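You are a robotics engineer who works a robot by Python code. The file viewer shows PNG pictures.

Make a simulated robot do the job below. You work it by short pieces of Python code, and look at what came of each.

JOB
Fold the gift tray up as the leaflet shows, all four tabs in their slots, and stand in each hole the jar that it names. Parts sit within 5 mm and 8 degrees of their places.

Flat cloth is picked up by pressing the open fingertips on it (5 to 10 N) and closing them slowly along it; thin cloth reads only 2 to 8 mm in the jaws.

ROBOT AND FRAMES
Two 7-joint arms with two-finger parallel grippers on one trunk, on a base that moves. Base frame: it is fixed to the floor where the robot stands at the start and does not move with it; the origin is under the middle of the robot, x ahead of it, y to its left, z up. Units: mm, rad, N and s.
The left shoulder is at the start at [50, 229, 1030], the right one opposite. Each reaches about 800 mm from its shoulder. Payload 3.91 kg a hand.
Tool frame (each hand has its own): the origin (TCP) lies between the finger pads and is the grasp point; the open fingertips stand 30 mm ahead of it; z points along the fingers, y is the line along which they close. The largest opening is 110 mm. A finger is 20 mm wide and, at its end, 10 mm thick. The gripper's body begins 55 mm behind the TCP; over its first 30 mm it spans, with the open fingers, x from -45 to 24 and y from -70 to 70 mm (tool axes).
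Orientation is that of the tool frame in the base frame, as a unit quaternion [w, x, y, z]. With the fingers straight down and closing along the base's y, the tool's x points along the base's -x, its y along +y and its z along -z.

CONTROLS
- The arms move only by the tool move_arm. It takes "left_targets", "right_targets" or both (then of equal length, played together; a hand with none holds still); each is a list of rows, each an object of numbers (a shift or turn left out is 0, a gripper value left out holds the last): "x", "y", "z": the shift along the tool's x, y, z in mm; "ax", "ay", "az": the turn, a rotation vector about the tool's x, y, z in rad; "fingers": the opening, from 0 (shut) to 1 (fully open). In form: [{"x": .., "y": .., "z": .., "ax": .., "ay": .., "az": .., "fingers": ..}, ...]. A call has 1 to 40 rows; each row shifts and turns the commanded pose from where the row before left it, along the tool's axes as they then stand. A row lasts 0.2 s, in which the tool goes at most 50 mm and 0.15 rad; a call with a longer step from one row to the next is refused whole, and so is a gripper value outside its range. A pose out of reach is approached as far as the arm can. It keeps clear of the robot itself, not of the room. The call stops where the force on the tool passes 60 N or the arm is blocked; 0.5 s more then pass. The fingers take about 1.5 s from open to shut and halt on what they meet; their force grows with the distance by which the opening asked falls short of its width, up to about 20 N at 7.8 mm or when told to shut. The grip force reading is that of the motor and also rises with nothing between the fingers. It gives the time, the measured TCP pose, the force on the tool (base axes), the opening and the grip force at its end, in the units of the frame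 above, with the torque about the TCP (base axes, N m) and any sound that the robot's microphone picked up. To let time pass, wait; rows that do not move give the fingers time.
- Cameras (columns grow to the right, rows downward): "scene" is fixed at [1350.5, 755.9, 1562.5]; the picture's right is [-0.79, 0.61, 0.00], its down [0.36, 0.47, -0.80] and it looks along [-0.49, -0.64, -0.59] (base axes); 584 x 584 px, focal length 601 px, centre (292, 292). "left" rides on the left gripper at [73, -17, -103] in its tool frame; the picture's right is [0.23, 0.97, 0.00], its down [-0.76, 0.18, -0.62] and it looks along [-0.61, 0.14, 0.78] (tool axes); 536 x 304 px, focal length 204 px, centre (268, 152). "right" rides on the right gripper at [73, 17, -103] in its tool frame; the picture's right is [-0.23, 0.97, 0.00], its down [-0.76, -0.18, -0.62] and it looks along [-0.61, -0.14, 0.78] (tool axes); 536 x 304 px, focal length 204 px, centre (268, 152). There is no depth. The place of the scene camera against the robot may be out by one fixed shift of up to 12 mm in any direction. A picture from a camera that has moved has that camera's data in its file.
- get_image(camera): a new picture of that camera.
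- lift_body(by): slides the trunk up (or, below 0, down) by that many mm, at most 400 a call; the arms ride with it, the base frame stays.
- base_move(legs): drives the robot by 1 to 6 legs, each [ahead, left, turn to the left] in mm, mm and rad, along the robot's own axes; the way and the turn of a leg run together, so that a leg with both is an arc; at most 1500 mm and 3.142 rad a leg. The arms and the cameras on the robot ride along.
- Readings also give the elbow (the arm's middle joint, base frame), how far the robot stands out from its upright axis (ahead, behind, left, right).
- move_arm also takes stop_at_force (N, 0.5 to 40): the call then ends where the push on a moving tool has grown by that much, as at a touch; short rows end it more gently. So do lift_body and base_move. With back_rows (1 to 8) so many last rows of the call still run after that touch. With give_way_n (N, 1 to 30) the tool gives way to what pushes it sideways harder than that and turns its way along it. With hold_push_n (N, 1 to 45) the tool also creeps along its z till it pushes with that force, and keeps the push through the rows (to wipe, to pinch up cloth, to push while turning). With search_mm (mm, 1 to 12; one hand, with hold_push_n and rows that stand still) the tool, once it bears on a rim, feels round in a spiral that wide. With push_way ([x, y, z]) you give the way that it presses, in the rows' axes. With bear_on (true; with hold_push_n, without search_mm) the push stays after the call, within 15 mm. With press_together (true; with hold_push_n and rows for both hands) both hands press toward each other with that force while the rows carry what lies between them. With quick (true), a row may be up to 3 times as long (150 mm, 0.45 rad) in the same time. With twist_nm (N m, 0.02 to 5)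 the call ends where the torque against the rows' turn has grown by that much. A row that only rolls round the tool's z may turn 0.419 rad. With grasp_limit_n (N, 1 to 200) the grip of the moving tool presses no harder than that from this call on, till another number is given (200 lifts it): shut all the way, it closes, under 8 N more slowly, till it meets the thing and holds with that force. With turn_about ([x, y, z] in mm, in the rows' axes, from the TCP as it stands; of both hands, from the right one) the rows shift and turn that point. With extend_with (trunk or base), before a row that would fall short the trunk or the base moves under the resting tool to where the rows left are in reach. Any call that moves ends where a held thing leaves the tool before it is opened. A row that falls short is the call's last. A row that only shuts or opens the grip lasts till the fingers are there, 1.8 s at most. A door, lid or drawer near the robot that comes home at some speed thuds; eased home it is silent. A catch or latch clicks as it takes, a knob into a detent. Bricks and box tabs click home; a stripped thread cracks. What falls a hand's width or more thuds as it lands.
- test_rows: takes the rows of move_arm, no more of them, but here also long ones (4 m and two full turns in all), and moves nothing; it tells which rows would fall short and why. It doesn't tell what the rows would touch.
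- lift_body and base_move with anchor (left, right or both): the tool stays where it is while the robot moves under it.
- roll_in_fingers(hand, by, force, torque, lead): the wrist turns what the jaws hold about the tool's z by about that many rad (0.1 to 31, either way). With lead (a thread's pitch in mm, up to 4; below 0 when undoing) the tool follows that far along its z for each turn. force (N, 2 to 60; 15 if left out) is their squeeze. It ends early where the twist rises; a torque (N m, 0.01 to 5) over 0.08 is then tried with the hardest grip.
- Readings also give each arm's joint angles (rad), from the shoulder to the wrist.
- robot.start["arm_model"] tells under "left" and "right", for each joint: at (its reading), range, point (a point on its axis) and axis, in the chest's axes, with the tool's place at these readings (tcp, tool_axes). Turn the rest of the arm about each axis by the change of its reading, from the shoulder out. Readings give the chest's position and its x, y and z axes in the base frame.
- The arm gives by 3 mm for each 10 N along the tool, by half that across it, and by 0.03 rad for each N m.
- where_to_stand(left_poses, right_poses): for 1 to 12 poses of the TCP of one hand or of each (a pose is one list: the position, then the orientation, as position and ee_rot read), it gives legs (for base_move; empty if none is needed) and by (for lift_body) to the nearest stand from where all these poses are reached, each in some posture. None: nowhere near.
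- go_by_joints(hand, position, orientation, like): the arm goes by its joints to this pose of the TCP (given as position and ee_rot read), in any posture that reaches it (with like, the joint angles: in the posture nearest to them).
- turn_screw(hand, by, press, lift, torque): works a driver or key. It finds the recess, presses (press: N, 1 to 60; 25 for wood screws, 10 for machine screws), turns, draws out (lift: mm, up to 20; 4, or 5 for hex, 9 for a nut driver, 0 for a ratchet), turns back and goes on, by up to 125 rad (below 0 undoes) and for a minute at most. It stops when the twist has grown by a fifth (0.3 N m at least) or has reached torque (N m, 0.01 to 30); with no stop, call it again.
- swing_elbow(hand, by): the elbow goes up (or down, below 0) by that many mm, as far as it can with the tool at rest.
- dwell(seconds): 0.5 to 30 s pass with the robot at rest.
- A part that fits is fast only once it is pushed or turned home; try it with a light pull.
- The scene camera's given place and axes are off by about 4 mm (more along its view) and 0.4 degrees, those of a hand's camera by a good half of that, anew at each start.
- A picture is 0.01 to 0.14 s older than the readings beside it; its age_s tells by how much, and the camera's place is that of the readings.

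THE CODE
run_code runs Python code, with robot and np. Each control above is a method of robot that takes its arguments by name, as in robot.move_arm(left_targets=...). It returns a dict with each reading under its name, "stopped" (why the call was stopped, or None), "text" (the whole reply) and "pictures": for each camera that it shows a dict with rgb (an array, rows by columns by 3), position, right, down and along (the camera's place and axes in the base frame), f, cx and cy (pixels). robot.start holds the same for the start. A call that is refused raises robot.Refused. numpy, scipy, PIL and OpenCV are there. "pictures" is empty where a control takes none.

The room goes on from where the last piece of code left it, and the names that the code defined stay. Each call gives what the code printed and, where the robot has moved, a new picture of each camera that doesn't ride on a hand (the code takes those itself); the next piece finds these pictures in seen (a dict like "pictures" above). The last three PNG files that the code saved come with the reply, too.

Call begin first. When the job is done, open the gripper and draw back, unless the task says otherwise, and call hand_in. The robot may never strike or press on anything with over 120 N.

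Request:
begin()

```text
The code runs in /workdir/runs/start0.
time_s: 0.0
left_position: [525.2, 97.4, 1039.1]
left_ee_rot: [0.0, 0.0, 1.0, 0.0]
left_force: [0.2, 0.2, -0.1]
left_moment: [0.01, -0.03, 0.0]
left_opening: 109.8
left_gripper_force: 0.0
left_joint angles: [1.787, 0.293, -1.243, 1.161, 1.616, -2.011, 0.913]
left_elbow: [344.6, 301.0, 1099.0]
right_position: [349.2, -226.9, 1099.3]
right_ee_rot: [0.0, 0.0, 1.0, 0.0]
right_force: [-0.3, -0.1, 0.7]
right_moment: [0.02, -0.01, -0.01]
right_opening: 110.0
right_gripper_force: 0.0
right_joint angles: [2.189, 0.902, -1.447, 1.862, -0.983, 2.011, -2.021]
right_elbow: [220.6, -460.0, 1151.6]
trunk travel left (down, up): [-250.0, 253.0]
robot x, y, heading: [-0.7, 1.7, 0.002]
stands out: [573.0, 295.0, 373.0, 524.0]
chest position: [-0.2, 1.1, 1029.3]
chest axes: [[1.0, 0.0, 0.0], [0.0, 1.0, 0.0], [0.0, 0.0, 1.0]]
at 0 s; pictures: scene
```

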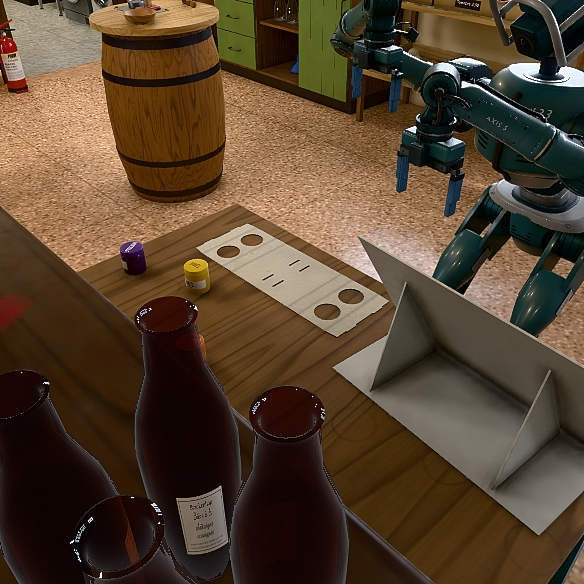

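```python
from PIL import Image
import cv2, json
print(robot.start.keys())
print(robot.start.get('arm_model'))
def save(p,name,scale=1):
    im=Image.fromarray(p['rgb'])
    if scale!=1: im=im.resize((int(im.width*scale),int(im.height*scale)),Image.LANCZOS)
    im.save(name)
for c in ['left','right']:
    r=robot.get_image(camera=c)
    p=r['pictures'][c]
    print({k:v for k,v in p.items() if k!='rgb'})
    save(p,c+'.png',2)
p=robot.start['pictures']['scene']
save(p,'scene.png',2)
print({k:v for k,v in p.items() if k!='rgb'})
```

```text
dict_keys(['stopped', 'text', 'time_s', 'left_position', 'left_ee_rot', 'left_force', 'left_moment', 'left_opening', 'left_gripper_force', 'left_joint angles', 'left_elbow', 'right_position', 'right_ee_rot', 'right_force', 'right_moment', 'right_opening', 'right_gripper_force', 'right_joint angles', 'right_elbow', 'trunk travel left (down, up)', 'robot x, y, heading', 'stands out', 'chest position', 'chest axes', 'pictures', 'arm_model'])
{'left': {'at': [1.78809, 0.29374, -1.2425, 1.16152, 1.61565, -2.0101, 0.91281], 'range': [[-1.15192, 2.96706], [-0.40143, 2.56563], [-2.56563, 2.56563], [0.03491, 2.51327], [-2.86234, 2.86234], [-2.00713, 2.00713], [-3.00197, 3.00197]], 'point': [[50.0, 164.6, 0.0], [50.0, 229.0, 0.0], [136.9, 255.9, 19.2], [343.7, 300.6, 71.4], [412.4, 244.4, 113.1], [525.4, 98.3, 199.8], [525.4, 98.3, 144.8]], 'axis': [[0.0, -1.0, 0.0], [-0.2155, 0.0, 0.9765], [-0.9347, -0.2895, -0.2063], [0.2952, -0.3086, -0.9042], [-0.5537, 0.716, -0.4251], [-0.7911, -0.6117, 0.0001], [0.0002, 0.0, 1.0]], 'slides': [False, False, False, False, False, False, False], 'tcp': [525.4, 98.3, 9.8], 'tool_axes': [[-1.0, -0.0003, 0.0002], [-0.0003, 1.0, 0.0], [-0.0002, 0.0, -1.0]]}, 'right': {'at': [2.18812, 0.90199, -1.4467, 1.86209, -0.98245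, 2.00992, -2.02127], 'range': [[-1.15192, 2.96706], [-0.40143, 2.56563], [-2.56563, 2.56563], [0.03491, 2.51327], [-2.86234, 2.86234], [-2.00713, 2.00713], [-3.00197, 3.00197]], 'point': [[50.0, -164.6, 0.0], [50.0, -229.0, 0.0], [97.0, -302.0, 33.4], [218.0, -459.9, 122.3], [268.8, -393.2, 173.2], [349.2, -227.0, 259.9], [349.2, -227.0, 204.9]], 'axis': [[0.0, -1.0, 0.0], [0.5788, 0.0, -0.8155], [0.5057, -0.7845, 0.3589], [-0.6536, -0.0768, 0.753], [0.3942, 0.8147, 0.4253], [-0.9002, 0.4355, 0.0001], [0.0, 0.0001, -1.0]], 'slides': [False, False, False, False, False, False, False], 'tcp': [349.2, -227.0, 69.9], 'tool_axes': [[-1.0, 0.0001, 0.0], [0.0001, 1.0, 0.0001], [0.0, 0.0001, -1.0]]}}
{'position': array([ 449.9,   81.9, 1143.1]), 'right': array([-2.285e-01,  9.736e-01,  4.000e-04]), 'down': array([0.7608, 0.1784, 0.624 ]), 'along': array([ 0.6075,  0.1429, -0.7814]), 'f': 203.7, 'cx': 268.0, 'cy': 152.0, 'age_s': 0.046}
{'position': array([ 275. , -209.5, 1202.5]), 'right': array([ 2.268e-01,  9.739e-01, -9.000e-04]), 'down': array([ 0.7622, -0.1769,  0.6228]), 'along': array([ 0.6063, -0.142 , -0.7824]), 'f': 203.7, 'cx': 268.0, 'cy': 152.0, 'age_s': 0.028}
{'position': array([1350.5,  755.9, 1562.5]), 'right': array([-0.7903,  0.6127,  0.    ]), 'down': array([ 0.3644,  0.4701, -0.8039]), 'along': array([-0.4925, -0.6353, -0.5948]), 'f': 601.0, 'cx': 292.0, 'cy': 292.0, 'age_s': 0.093}
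at 0 s; pictures: left.png, right.png, scene.png
```

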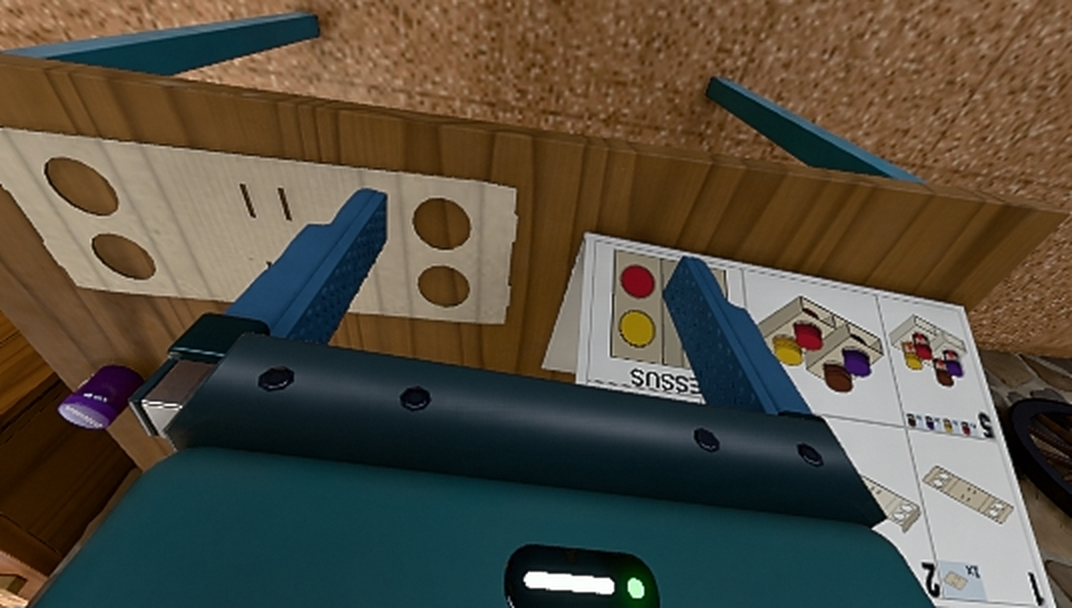

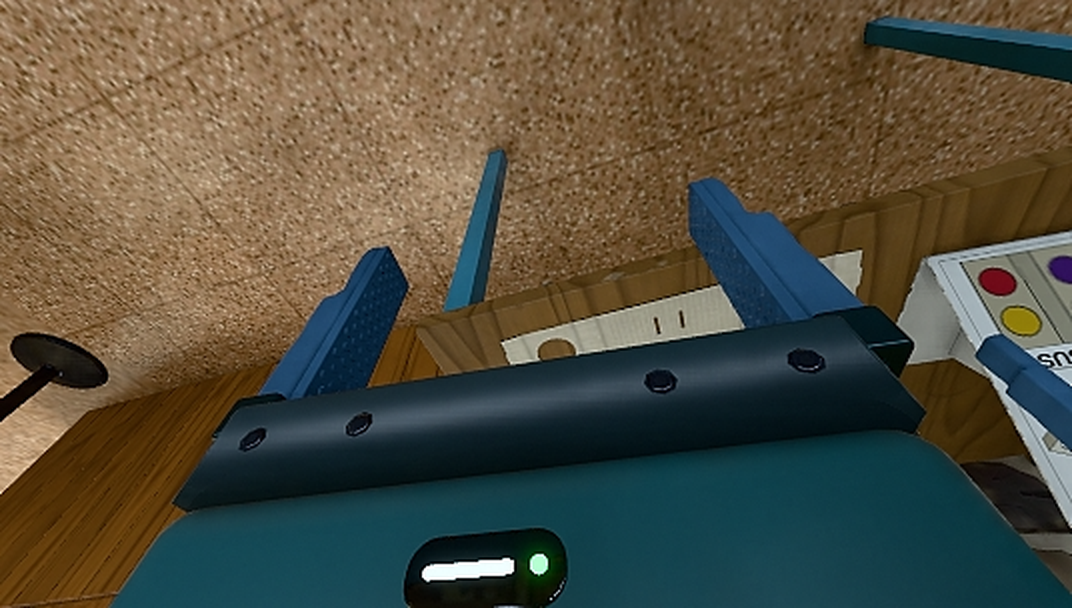

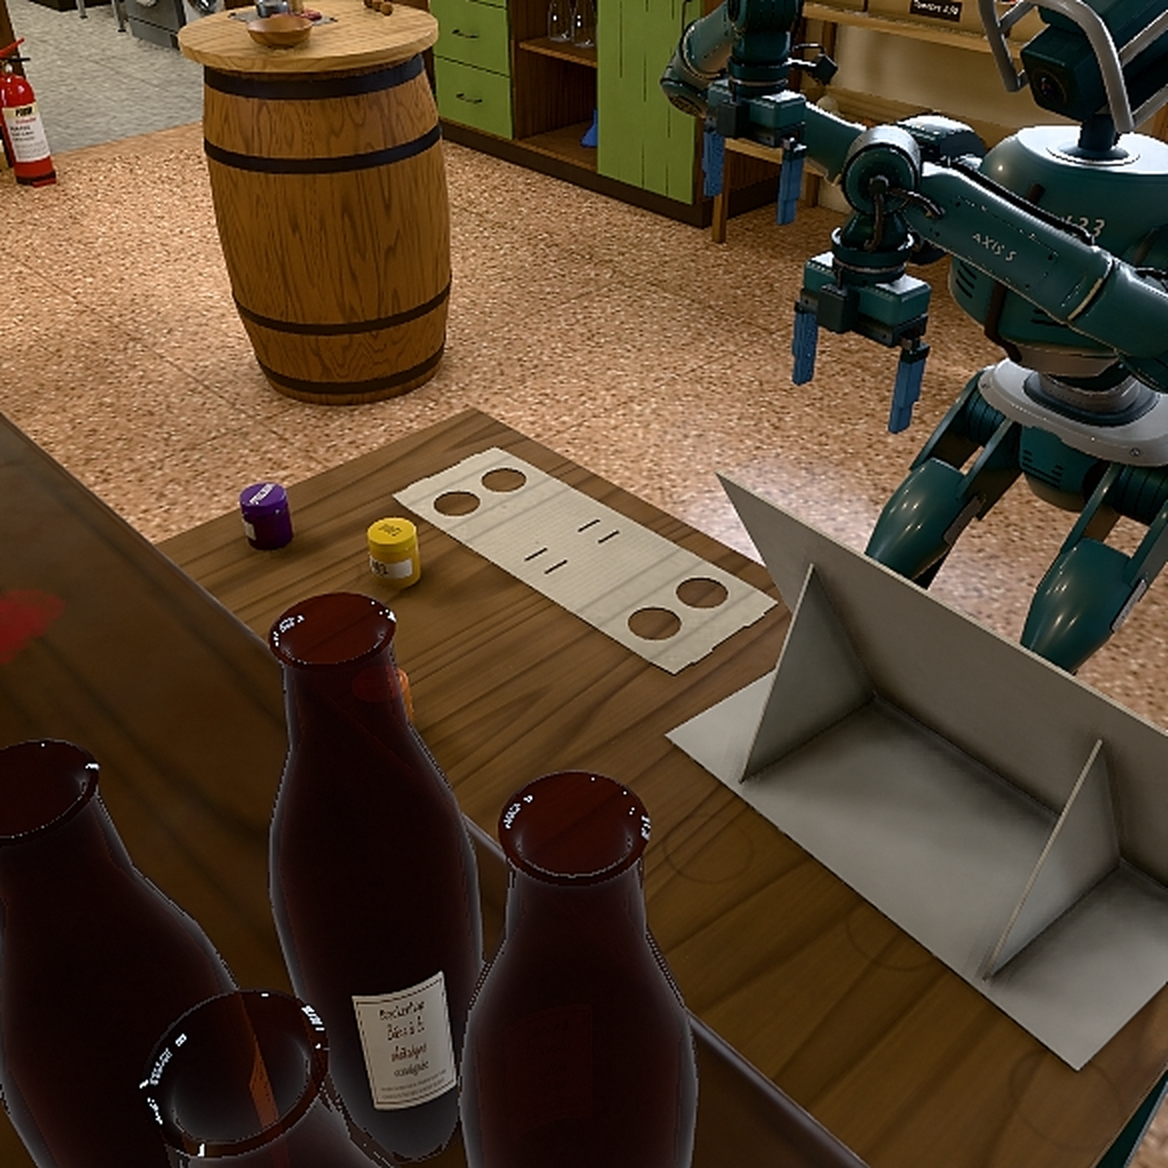

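```python
from scipy.spatial.transform import Rotation as Rot
def ray(p,u,v):
    d=p['along']+p['right']*(u-p['cx'])/p['f']+p['down']*(v-p['cy'])/p['f']
    return np.array(p['position'],float),d/np.linalg.norm(d)
def tri(obs):
    A=np.zeros((3,3));b=np.zeros(3)
    rs=[ray(*o) for o in obs]
    for o,d in rs:
        M=np.eye(3)-np.outer(d,d);A+=M;b+=M@o
    X=np.linalg.solve(A,b)
    return X,[round(float(np.linalg.norm(np.cross(X-o,d))),1) for o,d in rs]
def onz(p,u,v,z):
    o,d=ray(p,u,v);return o+d*(z-o[2])/d[2]
def proj(p,X):
    d=np.array(X,float)-p['position']
    z=d@p['along'];return np.stack([p['cx']+p['f']*(d@p['right'])/z,p['cy']+p['f']*(d@p['down'])/z],-1)
def pic(c):
    r=robot.get_image(camera=c); upd(r); return r['pictures'][c]
S={}
def upd(r):
    for k,v in r.items():
        if k not in('pictures','text'): S[k]=v
upd(robot.start)
pl=pic('left'); ps=robot.start['pictures']['scene']
for a,b in [((701.5,593),(441,223)),((654.5,623),(444,286)),((503,480),(82,186)),((456,503),(124,256)),((778,602),(517,187)),((673,674),(505,323))]:
    print(tri([(ps,a[0]/2,a[1]/2),(pl,b[0]/2,b[1]/2)]))
print(robot.get_image(camera='left').keys())
```

```text
(array([638.42841978,  37.67491502, 807.98683034]), [0.0, 0.0])
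(array([709.65867439,  46.28817447, 807.5794563 ]), [0.5, 0.5])
(array([ 675.74330055, -269.2602178 ,  807.62472991]), [3.4, 3.4])
(array([ 747.01289448, -261.979439  ,  806.83585894]), [3.4, 3.4])
(array([588.23857868,  98.49515505, 809.63381411]), [0.7, 0.7])
(array([745.8134579 , 116.04646676, 806.38703295]), [0.5, 0.5])
dict_keys(['stopped', 'text', 'taken', 'pictures'])
at 0 s; pictures: none, as the robot has not moved
```

```python
def q2R(q): return Rot.from_quat([q[1],q[2],q[3],q[0]]).as_matrix()
def R2q(R):
    q=Rot.from_matrix(R).as_quat(); return [float(q[3]),float(q[0]),float(q[1]),float(q[2])]
def pose(h): return np.array(S[h+'_position'],float), q2R(S[h+'_ee_rot'])
def rv(v): return Rot.from_rotvec(np.array(v,float)).as_matrix()
Rdown=np.array([[-1,0,0],[0,1,0],[0,0,-1.]])
def rows_for(p0,R0,wps,fingers=None):
    rows=[];p,R=p0,R0
    for w in wps:
        p1,R1=w[0],w[1]
        d=R.T@(p1-p); a=Rot.from_matrix(R.T@R1).as_rotvec()
        row=dict(x=float(d[0]),y=float(d[1]),z=float(d[2]),ax=float(a[0]),ay=float(a[1]),az=float(a[2]))
        if len(w)>2 and w[2] is not None: row['fingers']=float(w[2])
        elif fingers is not None: row['fingers']=float(fingers)
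        rows.append(row);p,R=p1,R1
    return rows
def nsteps(p0,R0,p1,R1,step,rstep):
    return max(1,int(np.ceil(np.linalg.norm(p1-p0)/step)),int(np.ceil(Rot.from_matrix(R0.T@R1).magnitude()/rstep)))
def interp(p0,R0,p1,R1,n):
    a=Rot.from_matrix(R0.T@R1).as_rotvec()
    return [(p0+(p1-p0)*i/n,R0@rv(a*i/n)) for i in range(1,n+1)]
def brief(r,hs=('left','right')):
    for h in hs:
        print(h,S[h+'_position'],np.round(S[h+'_ee_rot'],3).tolist(),'F',S[h+'_force'],'M',S[h+'_moment'],'open',S[h+'_opening'],'gf',S[h+'_gripper_force'])
    if r.get('stopped'): print('STOPPED:',r['stopped'])
    known=set(robot.start.keys())
    ex={k:v for k,v in r.items() if k not in known}
    if ex: print('EXTRA',ex)
def mv(quiet=False,**kw):
    r=robot.move_arm(**kw);upd(r)
    hs=[h for h in('left','right') if h+'_targets' in kw]
    if not quiet or r.get('stopped'): brief(r,hs)
    return r
def goto(h,p1=None,R1=None,fingers=None,step=35,rstep=0.12,test=False,**kw):
    p0,R0=pose(h)
    p1=p0 if p1 is None else np.array(p1,float); R1=R0 if R1 is None else R1
    n=nsteps(p0,R0,p1,R1,step,rstep)
    rows=rows_for(p0,R0,interp(p0,R0,p1,R1,n),fingers)
    if test: return robot.test_rows(**{h+'_targets':rows[:40]})['text']
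    for i in range(0,len(rows),40):
        r=mv(**{h+'_targets':rows[i:i+40]},**kw)
        if r.get('stopped'): break
    return r
def aim(zdir,xdir):
    z=np.array(zdir,float);z/=np.linalg.norm(z)
    x=np.array(xdir,float);x-=z*(x@z);x/=np.linalg.norm(x)
    return np.stack([x,np.cross(z,x),z],1)
for nm,uv,z in [('base corner',(668,737),808),('base corner2',(1078,1068),808),('board bottom',(872,697),810),('board bottom2',(1120,860),810),('tri foot',(742,783),810),('purple',(268,538),807),('yellow',(396,578),807),('table corner',(472,408),807),('orange',(385,720),807)]:
    print(nm,onz(ps,uv[0]/2,uv[1]/2,z).round())
print(onz(pl,585/2,234/2,810),onz(pl,962/2,305/2,810),onz(pl,543/2,368/2,810))
for z in (900,950,1000,1050): print(onz(ps,718/2,474/2,z))
```

```text
base corner [808. 179. 808.]
base corner2 [800. 596. 808.]
board bottom [624. 257. 810.]
board bottom2 [616. 511. 810.]
tri foot [796. 263. 810.]
purple [ 950. -335.  807.]
yellow [ 876. -182.  807.]
table corner [ 603. -450.  807.]
orange [997.   3. 807.]
[618.32861447 167.8758223  810.        ] [608.20643796 578.22214651 810.        ] [802.36315212 173.37002864 810.        ]
[570.1512054  -19.44779782 900.        ]
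[629.04545405  39.06901711 950.        ]
[ 687.9397027    97.58583204 1000.        ]
[ 746.83395135  156.10264697 1050.        ]
at 0 s; pictures: none, as the robot has not moved
```

```python
def pitchR(deg,yaw=0):
    a=np.radians(deg)
    return rv([0,0,np.radians(yaw)])@aim([np.sin(a),0,-np.cos(a)],[-np.cos(a),0,-np.sin(a)])
def look(c,name=None,scale=2,flip=True,crop=None):
    p=pic(c)
    a=p['rgb']
    if crop: a=a[crop[1]:crop[3],crop[0]:crop[2]]
    if flip: a=a[::-1,::-1]
    im=Image.fromarray(np.ascontiguousarray(a)); im=im.resize((int(im.width*scale),int(im.height*scale)),Image.LANCZOS); im.save(name or c+'.png')
    return p
print(goto('left',[520,380,1080],pitchR(35),test=True))
r=goto('left',[480,200,1080],pitchR(15))
r=goto('left',[540,380,1070],pitchR(38))
p1=look('left',scale=3)
```

```text
every row is in reach
left [479.6, 199.9, 1083.3] [0.131, 0.001, 0.991, 0.0] F [-0.5, 0.3, 0.3] M [0.0, 0.01, 0.0] open 109.8 gf 0.1
EXTRA {"left joints allow a turn about the tool's z of": [3.84, -2.094]}
left [539.1, 380.7, 1070.7] [0.325, 0.002, 0.946, 0.001] F [0.2, -0.2, -0.1] M [-0.01, 0.01, -0.03] open 109.8 gf 0.1
EXTRA {"left joints allow a turn about the tool's z of": [3.491, -2.443]}
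at 3 s; pictures: scene, left.png
```

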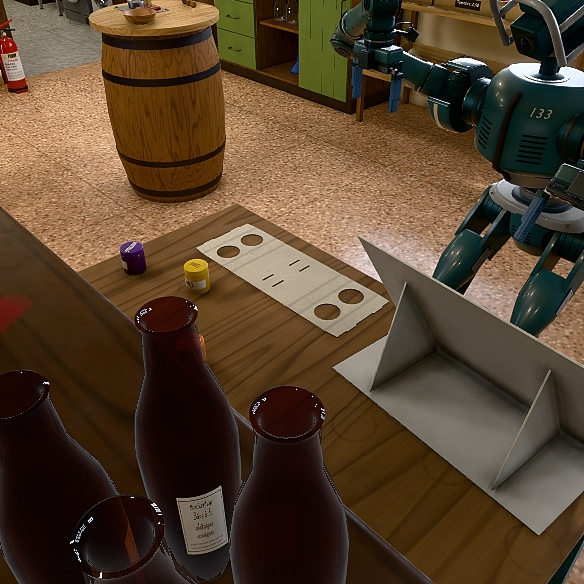

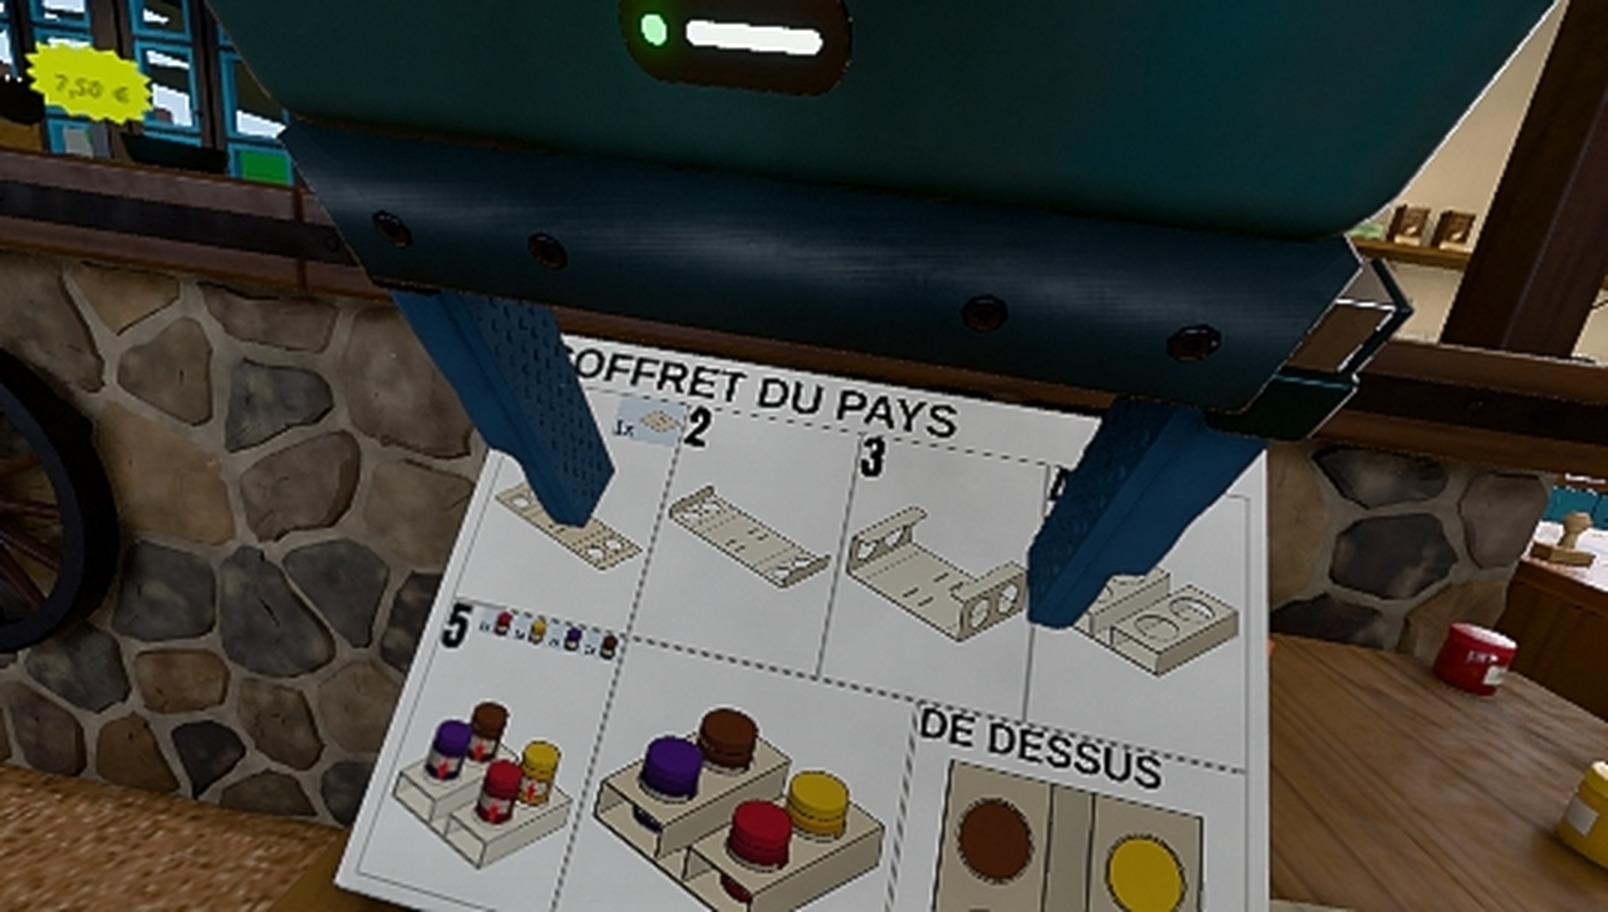

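```python
def rectify(p,O,U,V,w,h,s,name=None):
    # O top-left, U right dir, V down dir
    xs,ys=np.meshgrid(np.arange(int(w*s))/s,np.arange(int(h*s))/s)
    X=np.array(O)+xs[...,None]*np.array(U)+ys[...,None]*np.array(V)
    uv=proj(p,X).astype(np.float32)
    out=cv2.remap(p['rgb'],uv[...,0],uv[...,1],cv2.INTER_CUBIC)
    if name: Image.fromarray(out).save(name)
    return out
r=goto('left',[600,290,1030],pitchR(42))
p2=look('left','a.png',scale=3)
r=goto('left',[600,440,1030],pitchR(42))
p3=look('left','b.png',scale=3)
r=goto('left',[560,300,940],pitchR(42))
p4=look('left','c.png',scale=3)
```

```text
left [605.0, 289.3, 1027.6] [0.359, -0.001, 0.933, -0.001] F [-0.6, -0.3, -0.1] M [-0.04, -0.03, -0.01] open 109.8 gf 0.0
EXTRA {"left joints allow a turn about the tool's z of": [3.665, -2.269]}
left [597.8, 440.0, 1029.6] [0.359, -0.001, 0.933, -0.001] F [-0.3, 0.5, -0.1] M [0.02, 0.03, 0.01] open 109.8 gf 0.0
EXTRA {"left joints allow a turn about the tool's z of": [3.316, -2.618]}
left [556.9, 303.0, 942.0] [0.361, -0.001, 0.933, 0.001] F [0.2, -0.2, 0.2] M [-0.01, 0.0, -0.01] open 109.8 gf 0.1
EXTRA {"left joints allow a turn about the tool's z of": [3.84, -2.094]}
at 7 s; pictures: scene, a.png, b.png, c.png
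```

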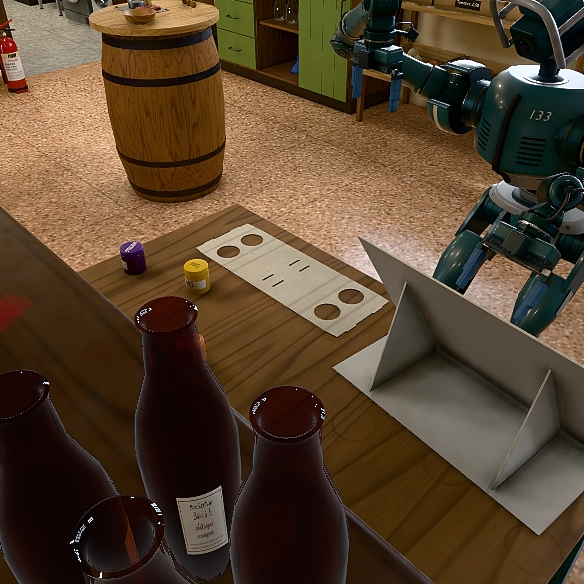

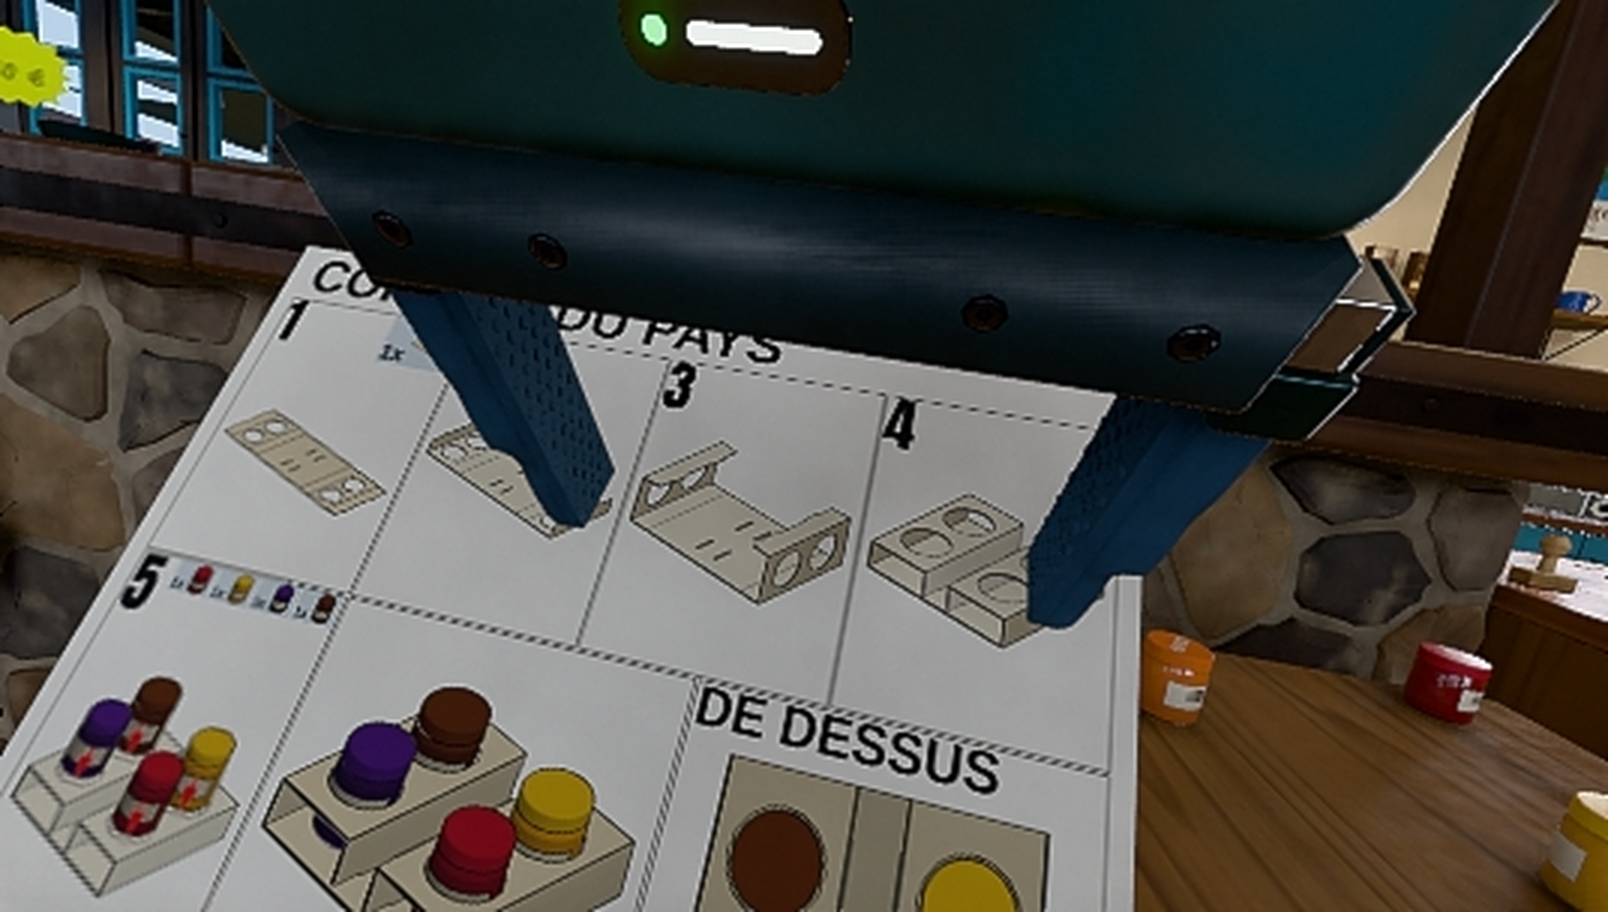

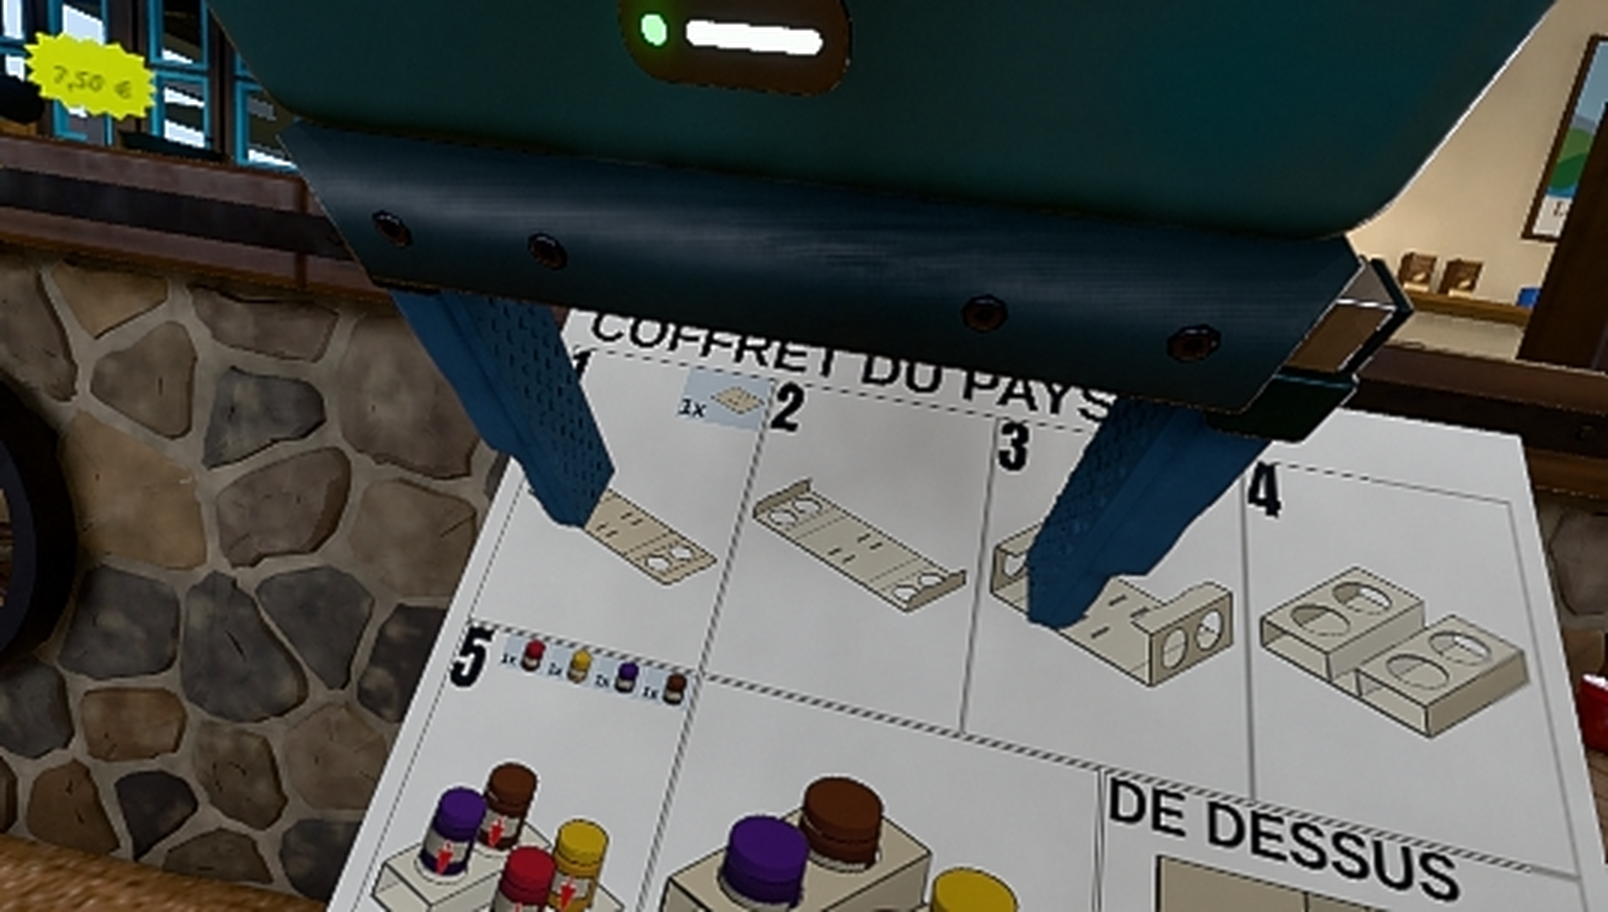

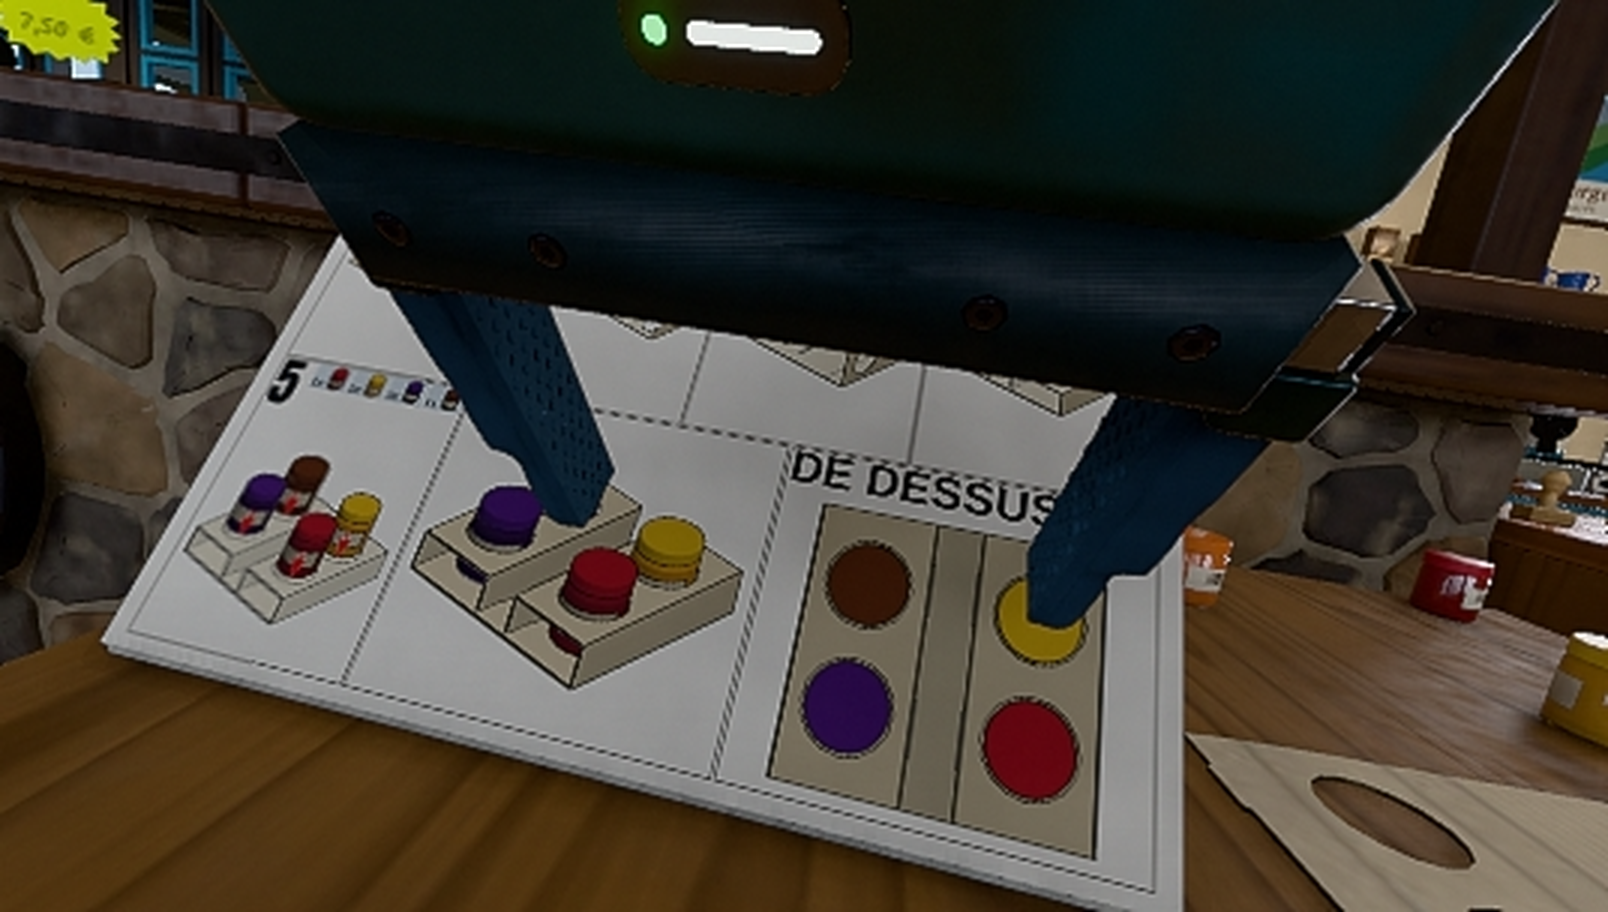

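```python
r=robot.dwell(seconds=1);upd(r);brief(r)
r=goto('left',[500,250,1080],pitchR(30))
r=goto('left',[640,20,1090],pitchR(20))
r=robot.dwell(seconds=0.5);upd(r);brief(r,['left'])
p5=look('left','a.png',scale=3)
r=goto('right',[640,-260,1050],pitchR(15))
r=robot.dwell(seconds=0.5);upd(r);brief(r,['right'])
p6=look('right','b.png',scale=3)
```

```text
left [557.2, 303.2, 942.2] [0.359, -0.001, 0.933, 0.0] F [0.0, 0.2, 0.1] M [0.02, 0.01, -0.04] open 109.8 gf 0.1
right [349.2, -226.9, 1099.3] [0.0, 0.0, 1.0, 0.0] F [-0.7, -0.6, 0.9] M [0.02, 0.03, 0.0] open 110.0 gf 0.0
EXTRA {'left_mean force': [-0.03, 0.02, 0.04], 'right_mean force': [0.22, 0.1, 0.04]}
left [502.7, 246.2, 1077.5] [0.256, -0.001, 0.967, 0.002] F [-0.3, 0.2, -0.7] M [-0.01, 0.06, 0.0] open 109.8 gf 0.1
EXTRA {"left joints allow a turn about the tool's z of": [3.84, -2.094]}
left [637.8, 21.7, 1090.0] [0.175, 0.001, 0.984, -0.002] F [-0.2, -0.6, -1.4] M [-0.02, -0.01, -0.02] open 109.8 gf 0.1
EXTRA {'left hand out of reach, approached as far as the arm can': 'row 8 (row 8: the arm is stretched; short by 3.0 mm and 0.0 rad)', "left joints allow a turn about the tool's z of": [3.491, -2.618]}
left [638.1, 21.7, 1090.3] [0.178, 0.0, 0.984, -0.001] F [0.5, -0.2, 0.4] M [0.0, -0.01, 0.0] open 109.8 gf 0.0
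EXTRA {'left_mean force': [0.29, 0.09, 0.08], 'right_mean force': [-0.17, 0.05, 0.02]}
right [642.4, -260.3, 1051.6] [0.13, 0.001, 0.992, 0.001] F [0.1, -0.5, -0.5] M [0.01, -0.02, 0.04] open 110.0 gf 0.0
EXTRA {"right joints allow a turn about the tool's z of": [5.934, -0.175]}
right [642.5, -259.8, 1052.0] [0.131, 0.001, 0.991, 0.001] F [-0.4, 0.2, -0.2] M [0.0, -0.03, 0.01] open 110.0 gf 0.0
EXTRA {'left_mean force': [-0.27, -0.22, 0.18], 'right_mean force': [-0.03, -0.06, 0.29]}
at 15 s; pictures: scene, a.png, b.png
```

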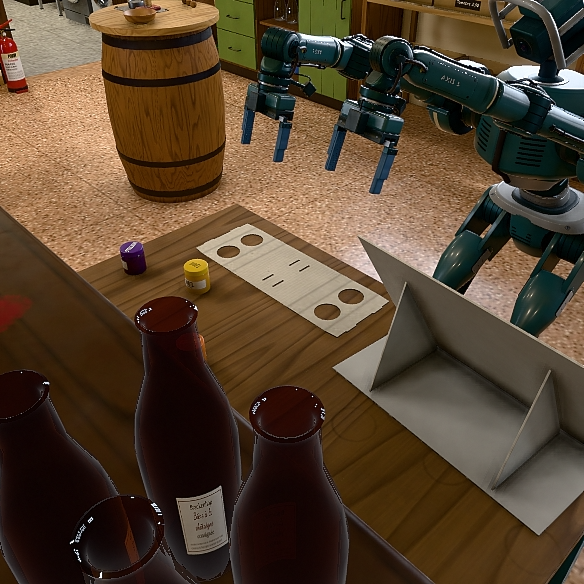

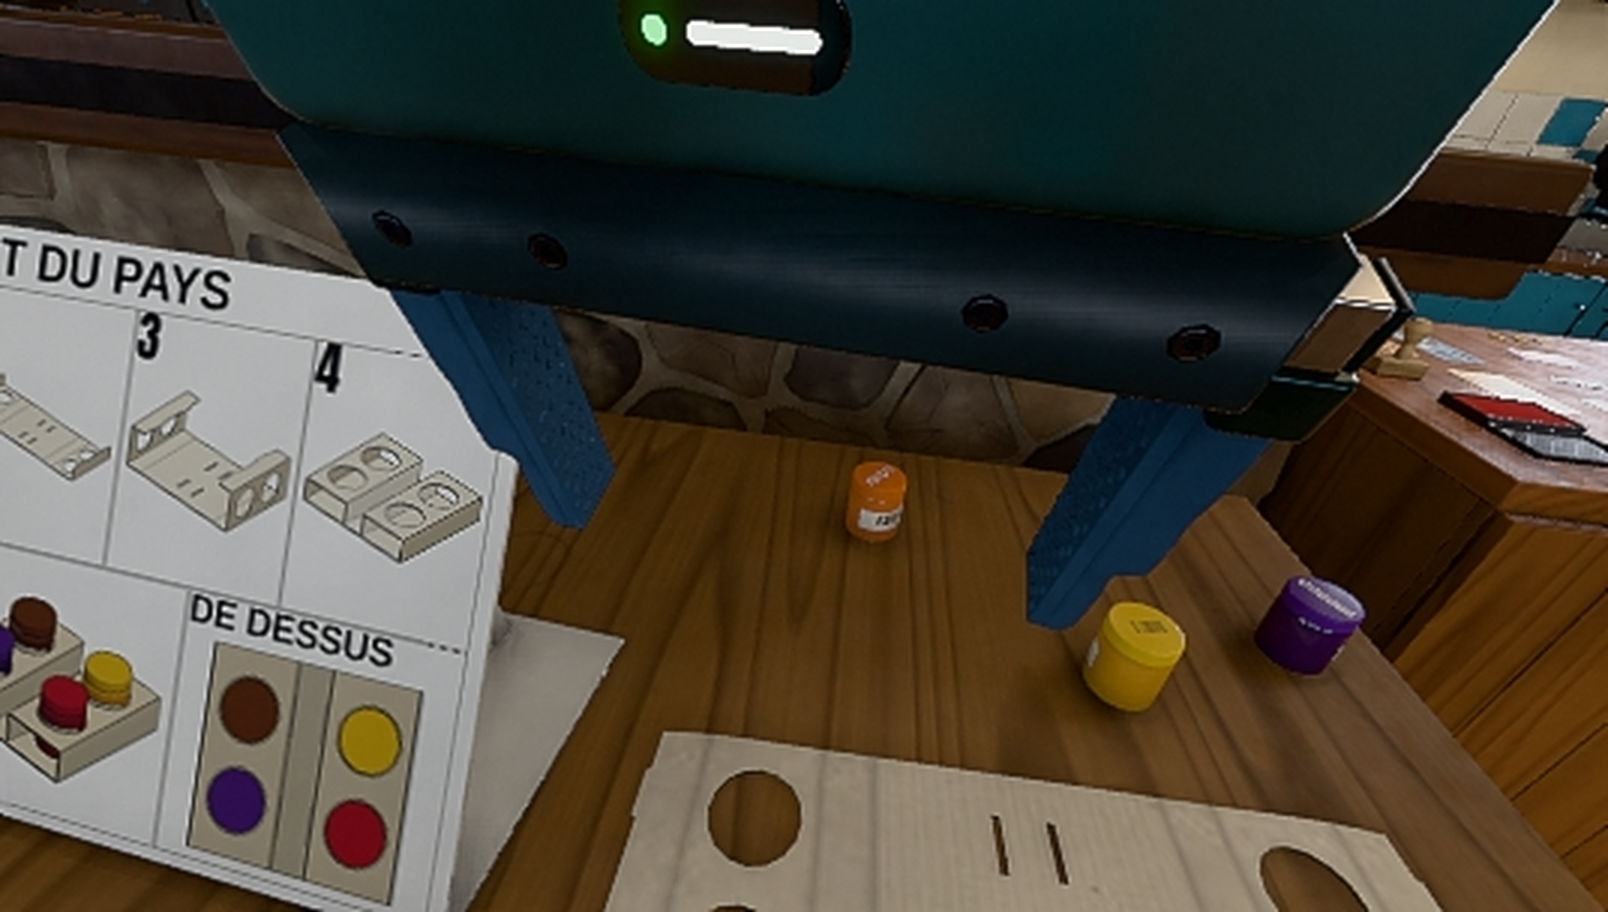

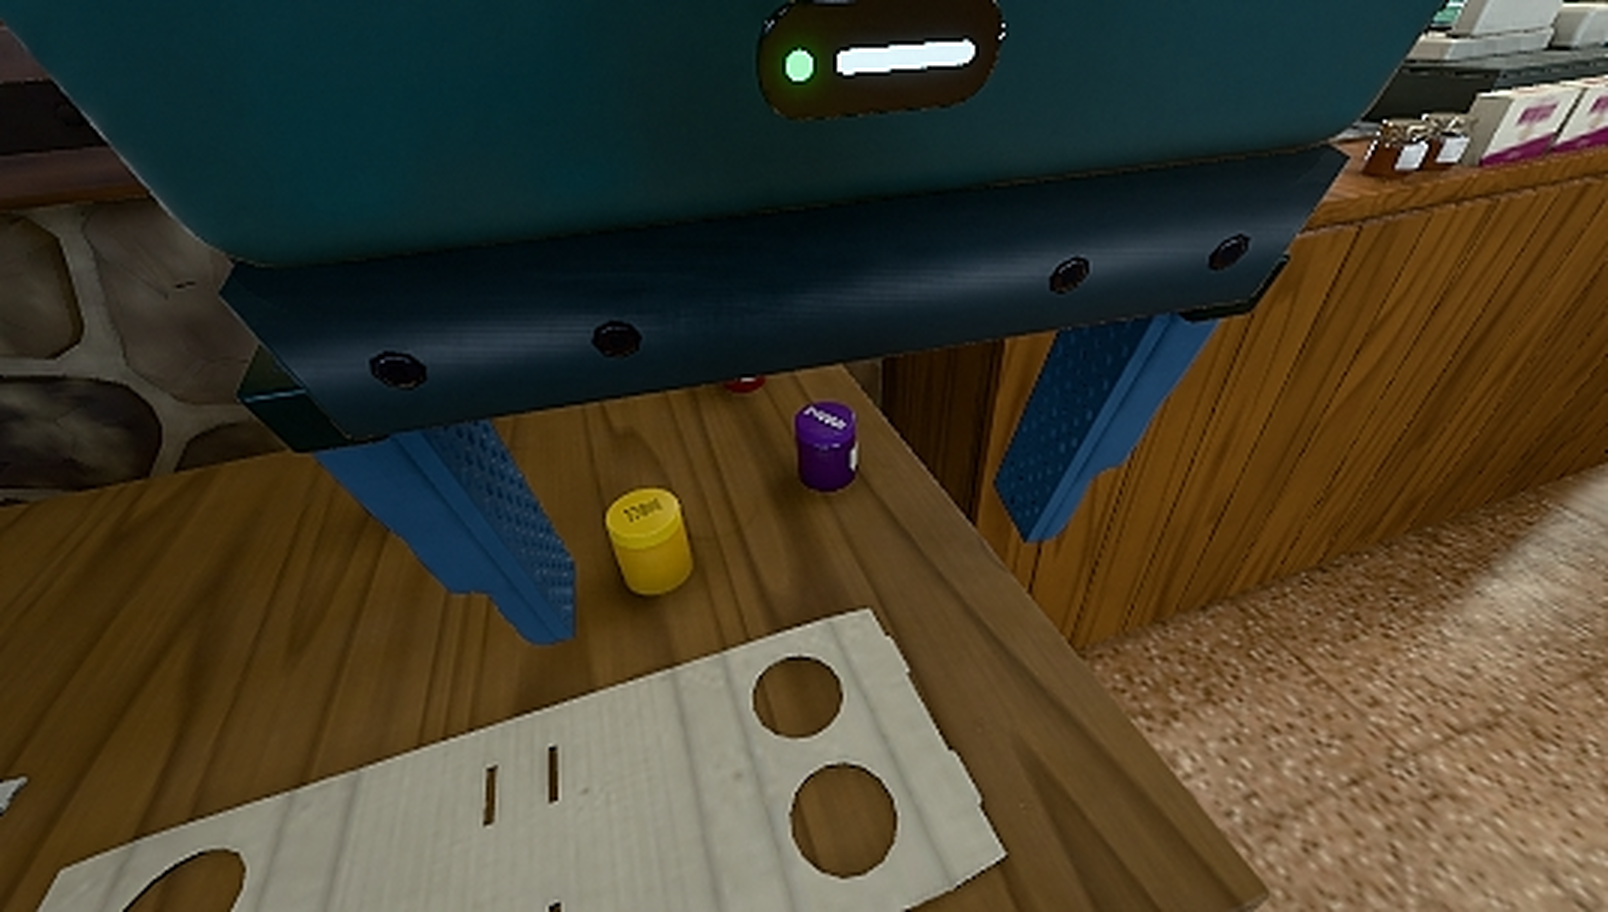

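```python
r=goto('left',[500,200,1090],pitchR(10))
r=goto('right',[690,-130,1000],pitchR(0))
r=robot.dwell(seconds=0.5);upd(r);brief(r,['right'])
p7=look('right','a.png',scale=3)
o=rectify(p7,[820,160,808],[0,-1,0],[-1,0,0],560,260,2.5,'b.png')
```

```text
left [498.0, 201.0, 1088.9] [0.088, -0.001, 0.996, 0.0] F [0.4, 0.1, 0.0] M [0.02, 0.05, -0.01] open 109.8 gf 0.0
EXTRA {"left joints allow a turn about the tool's z of": [3.84, -2.269]}
right [659.3, -207.3, 1030.0] [0.078, -0.001, 0.997, 0.0] F [0.0, -0.1, 0.4] M [0.01, 0.0, 0.01] open 110.0 gf 0.1
EXTRA {'right hand out of reach, approached as far as the arm can': 'row 3 (row 3: joint 7 at its end (1 is at the shoulder); short by 26.0 mm and 0.052 rad)', "right joints allow a turn about the tool's z of": [5.934, 0.0]}
right [659.4, -207.3, 1030.1] [0.079, 0.0, 0.997, -0.001] F [-0.3, 0.5, 0.5] M [0.0, 0.01, -0.03] open 110.0 gf 0.0
EXTRA {'left_mean force': [0.06, -0.54, 0.21], 'right_mean force': [0.13, 0.11, 0.62]}
at 19 s; pictures: scene, a.png, b.png
```

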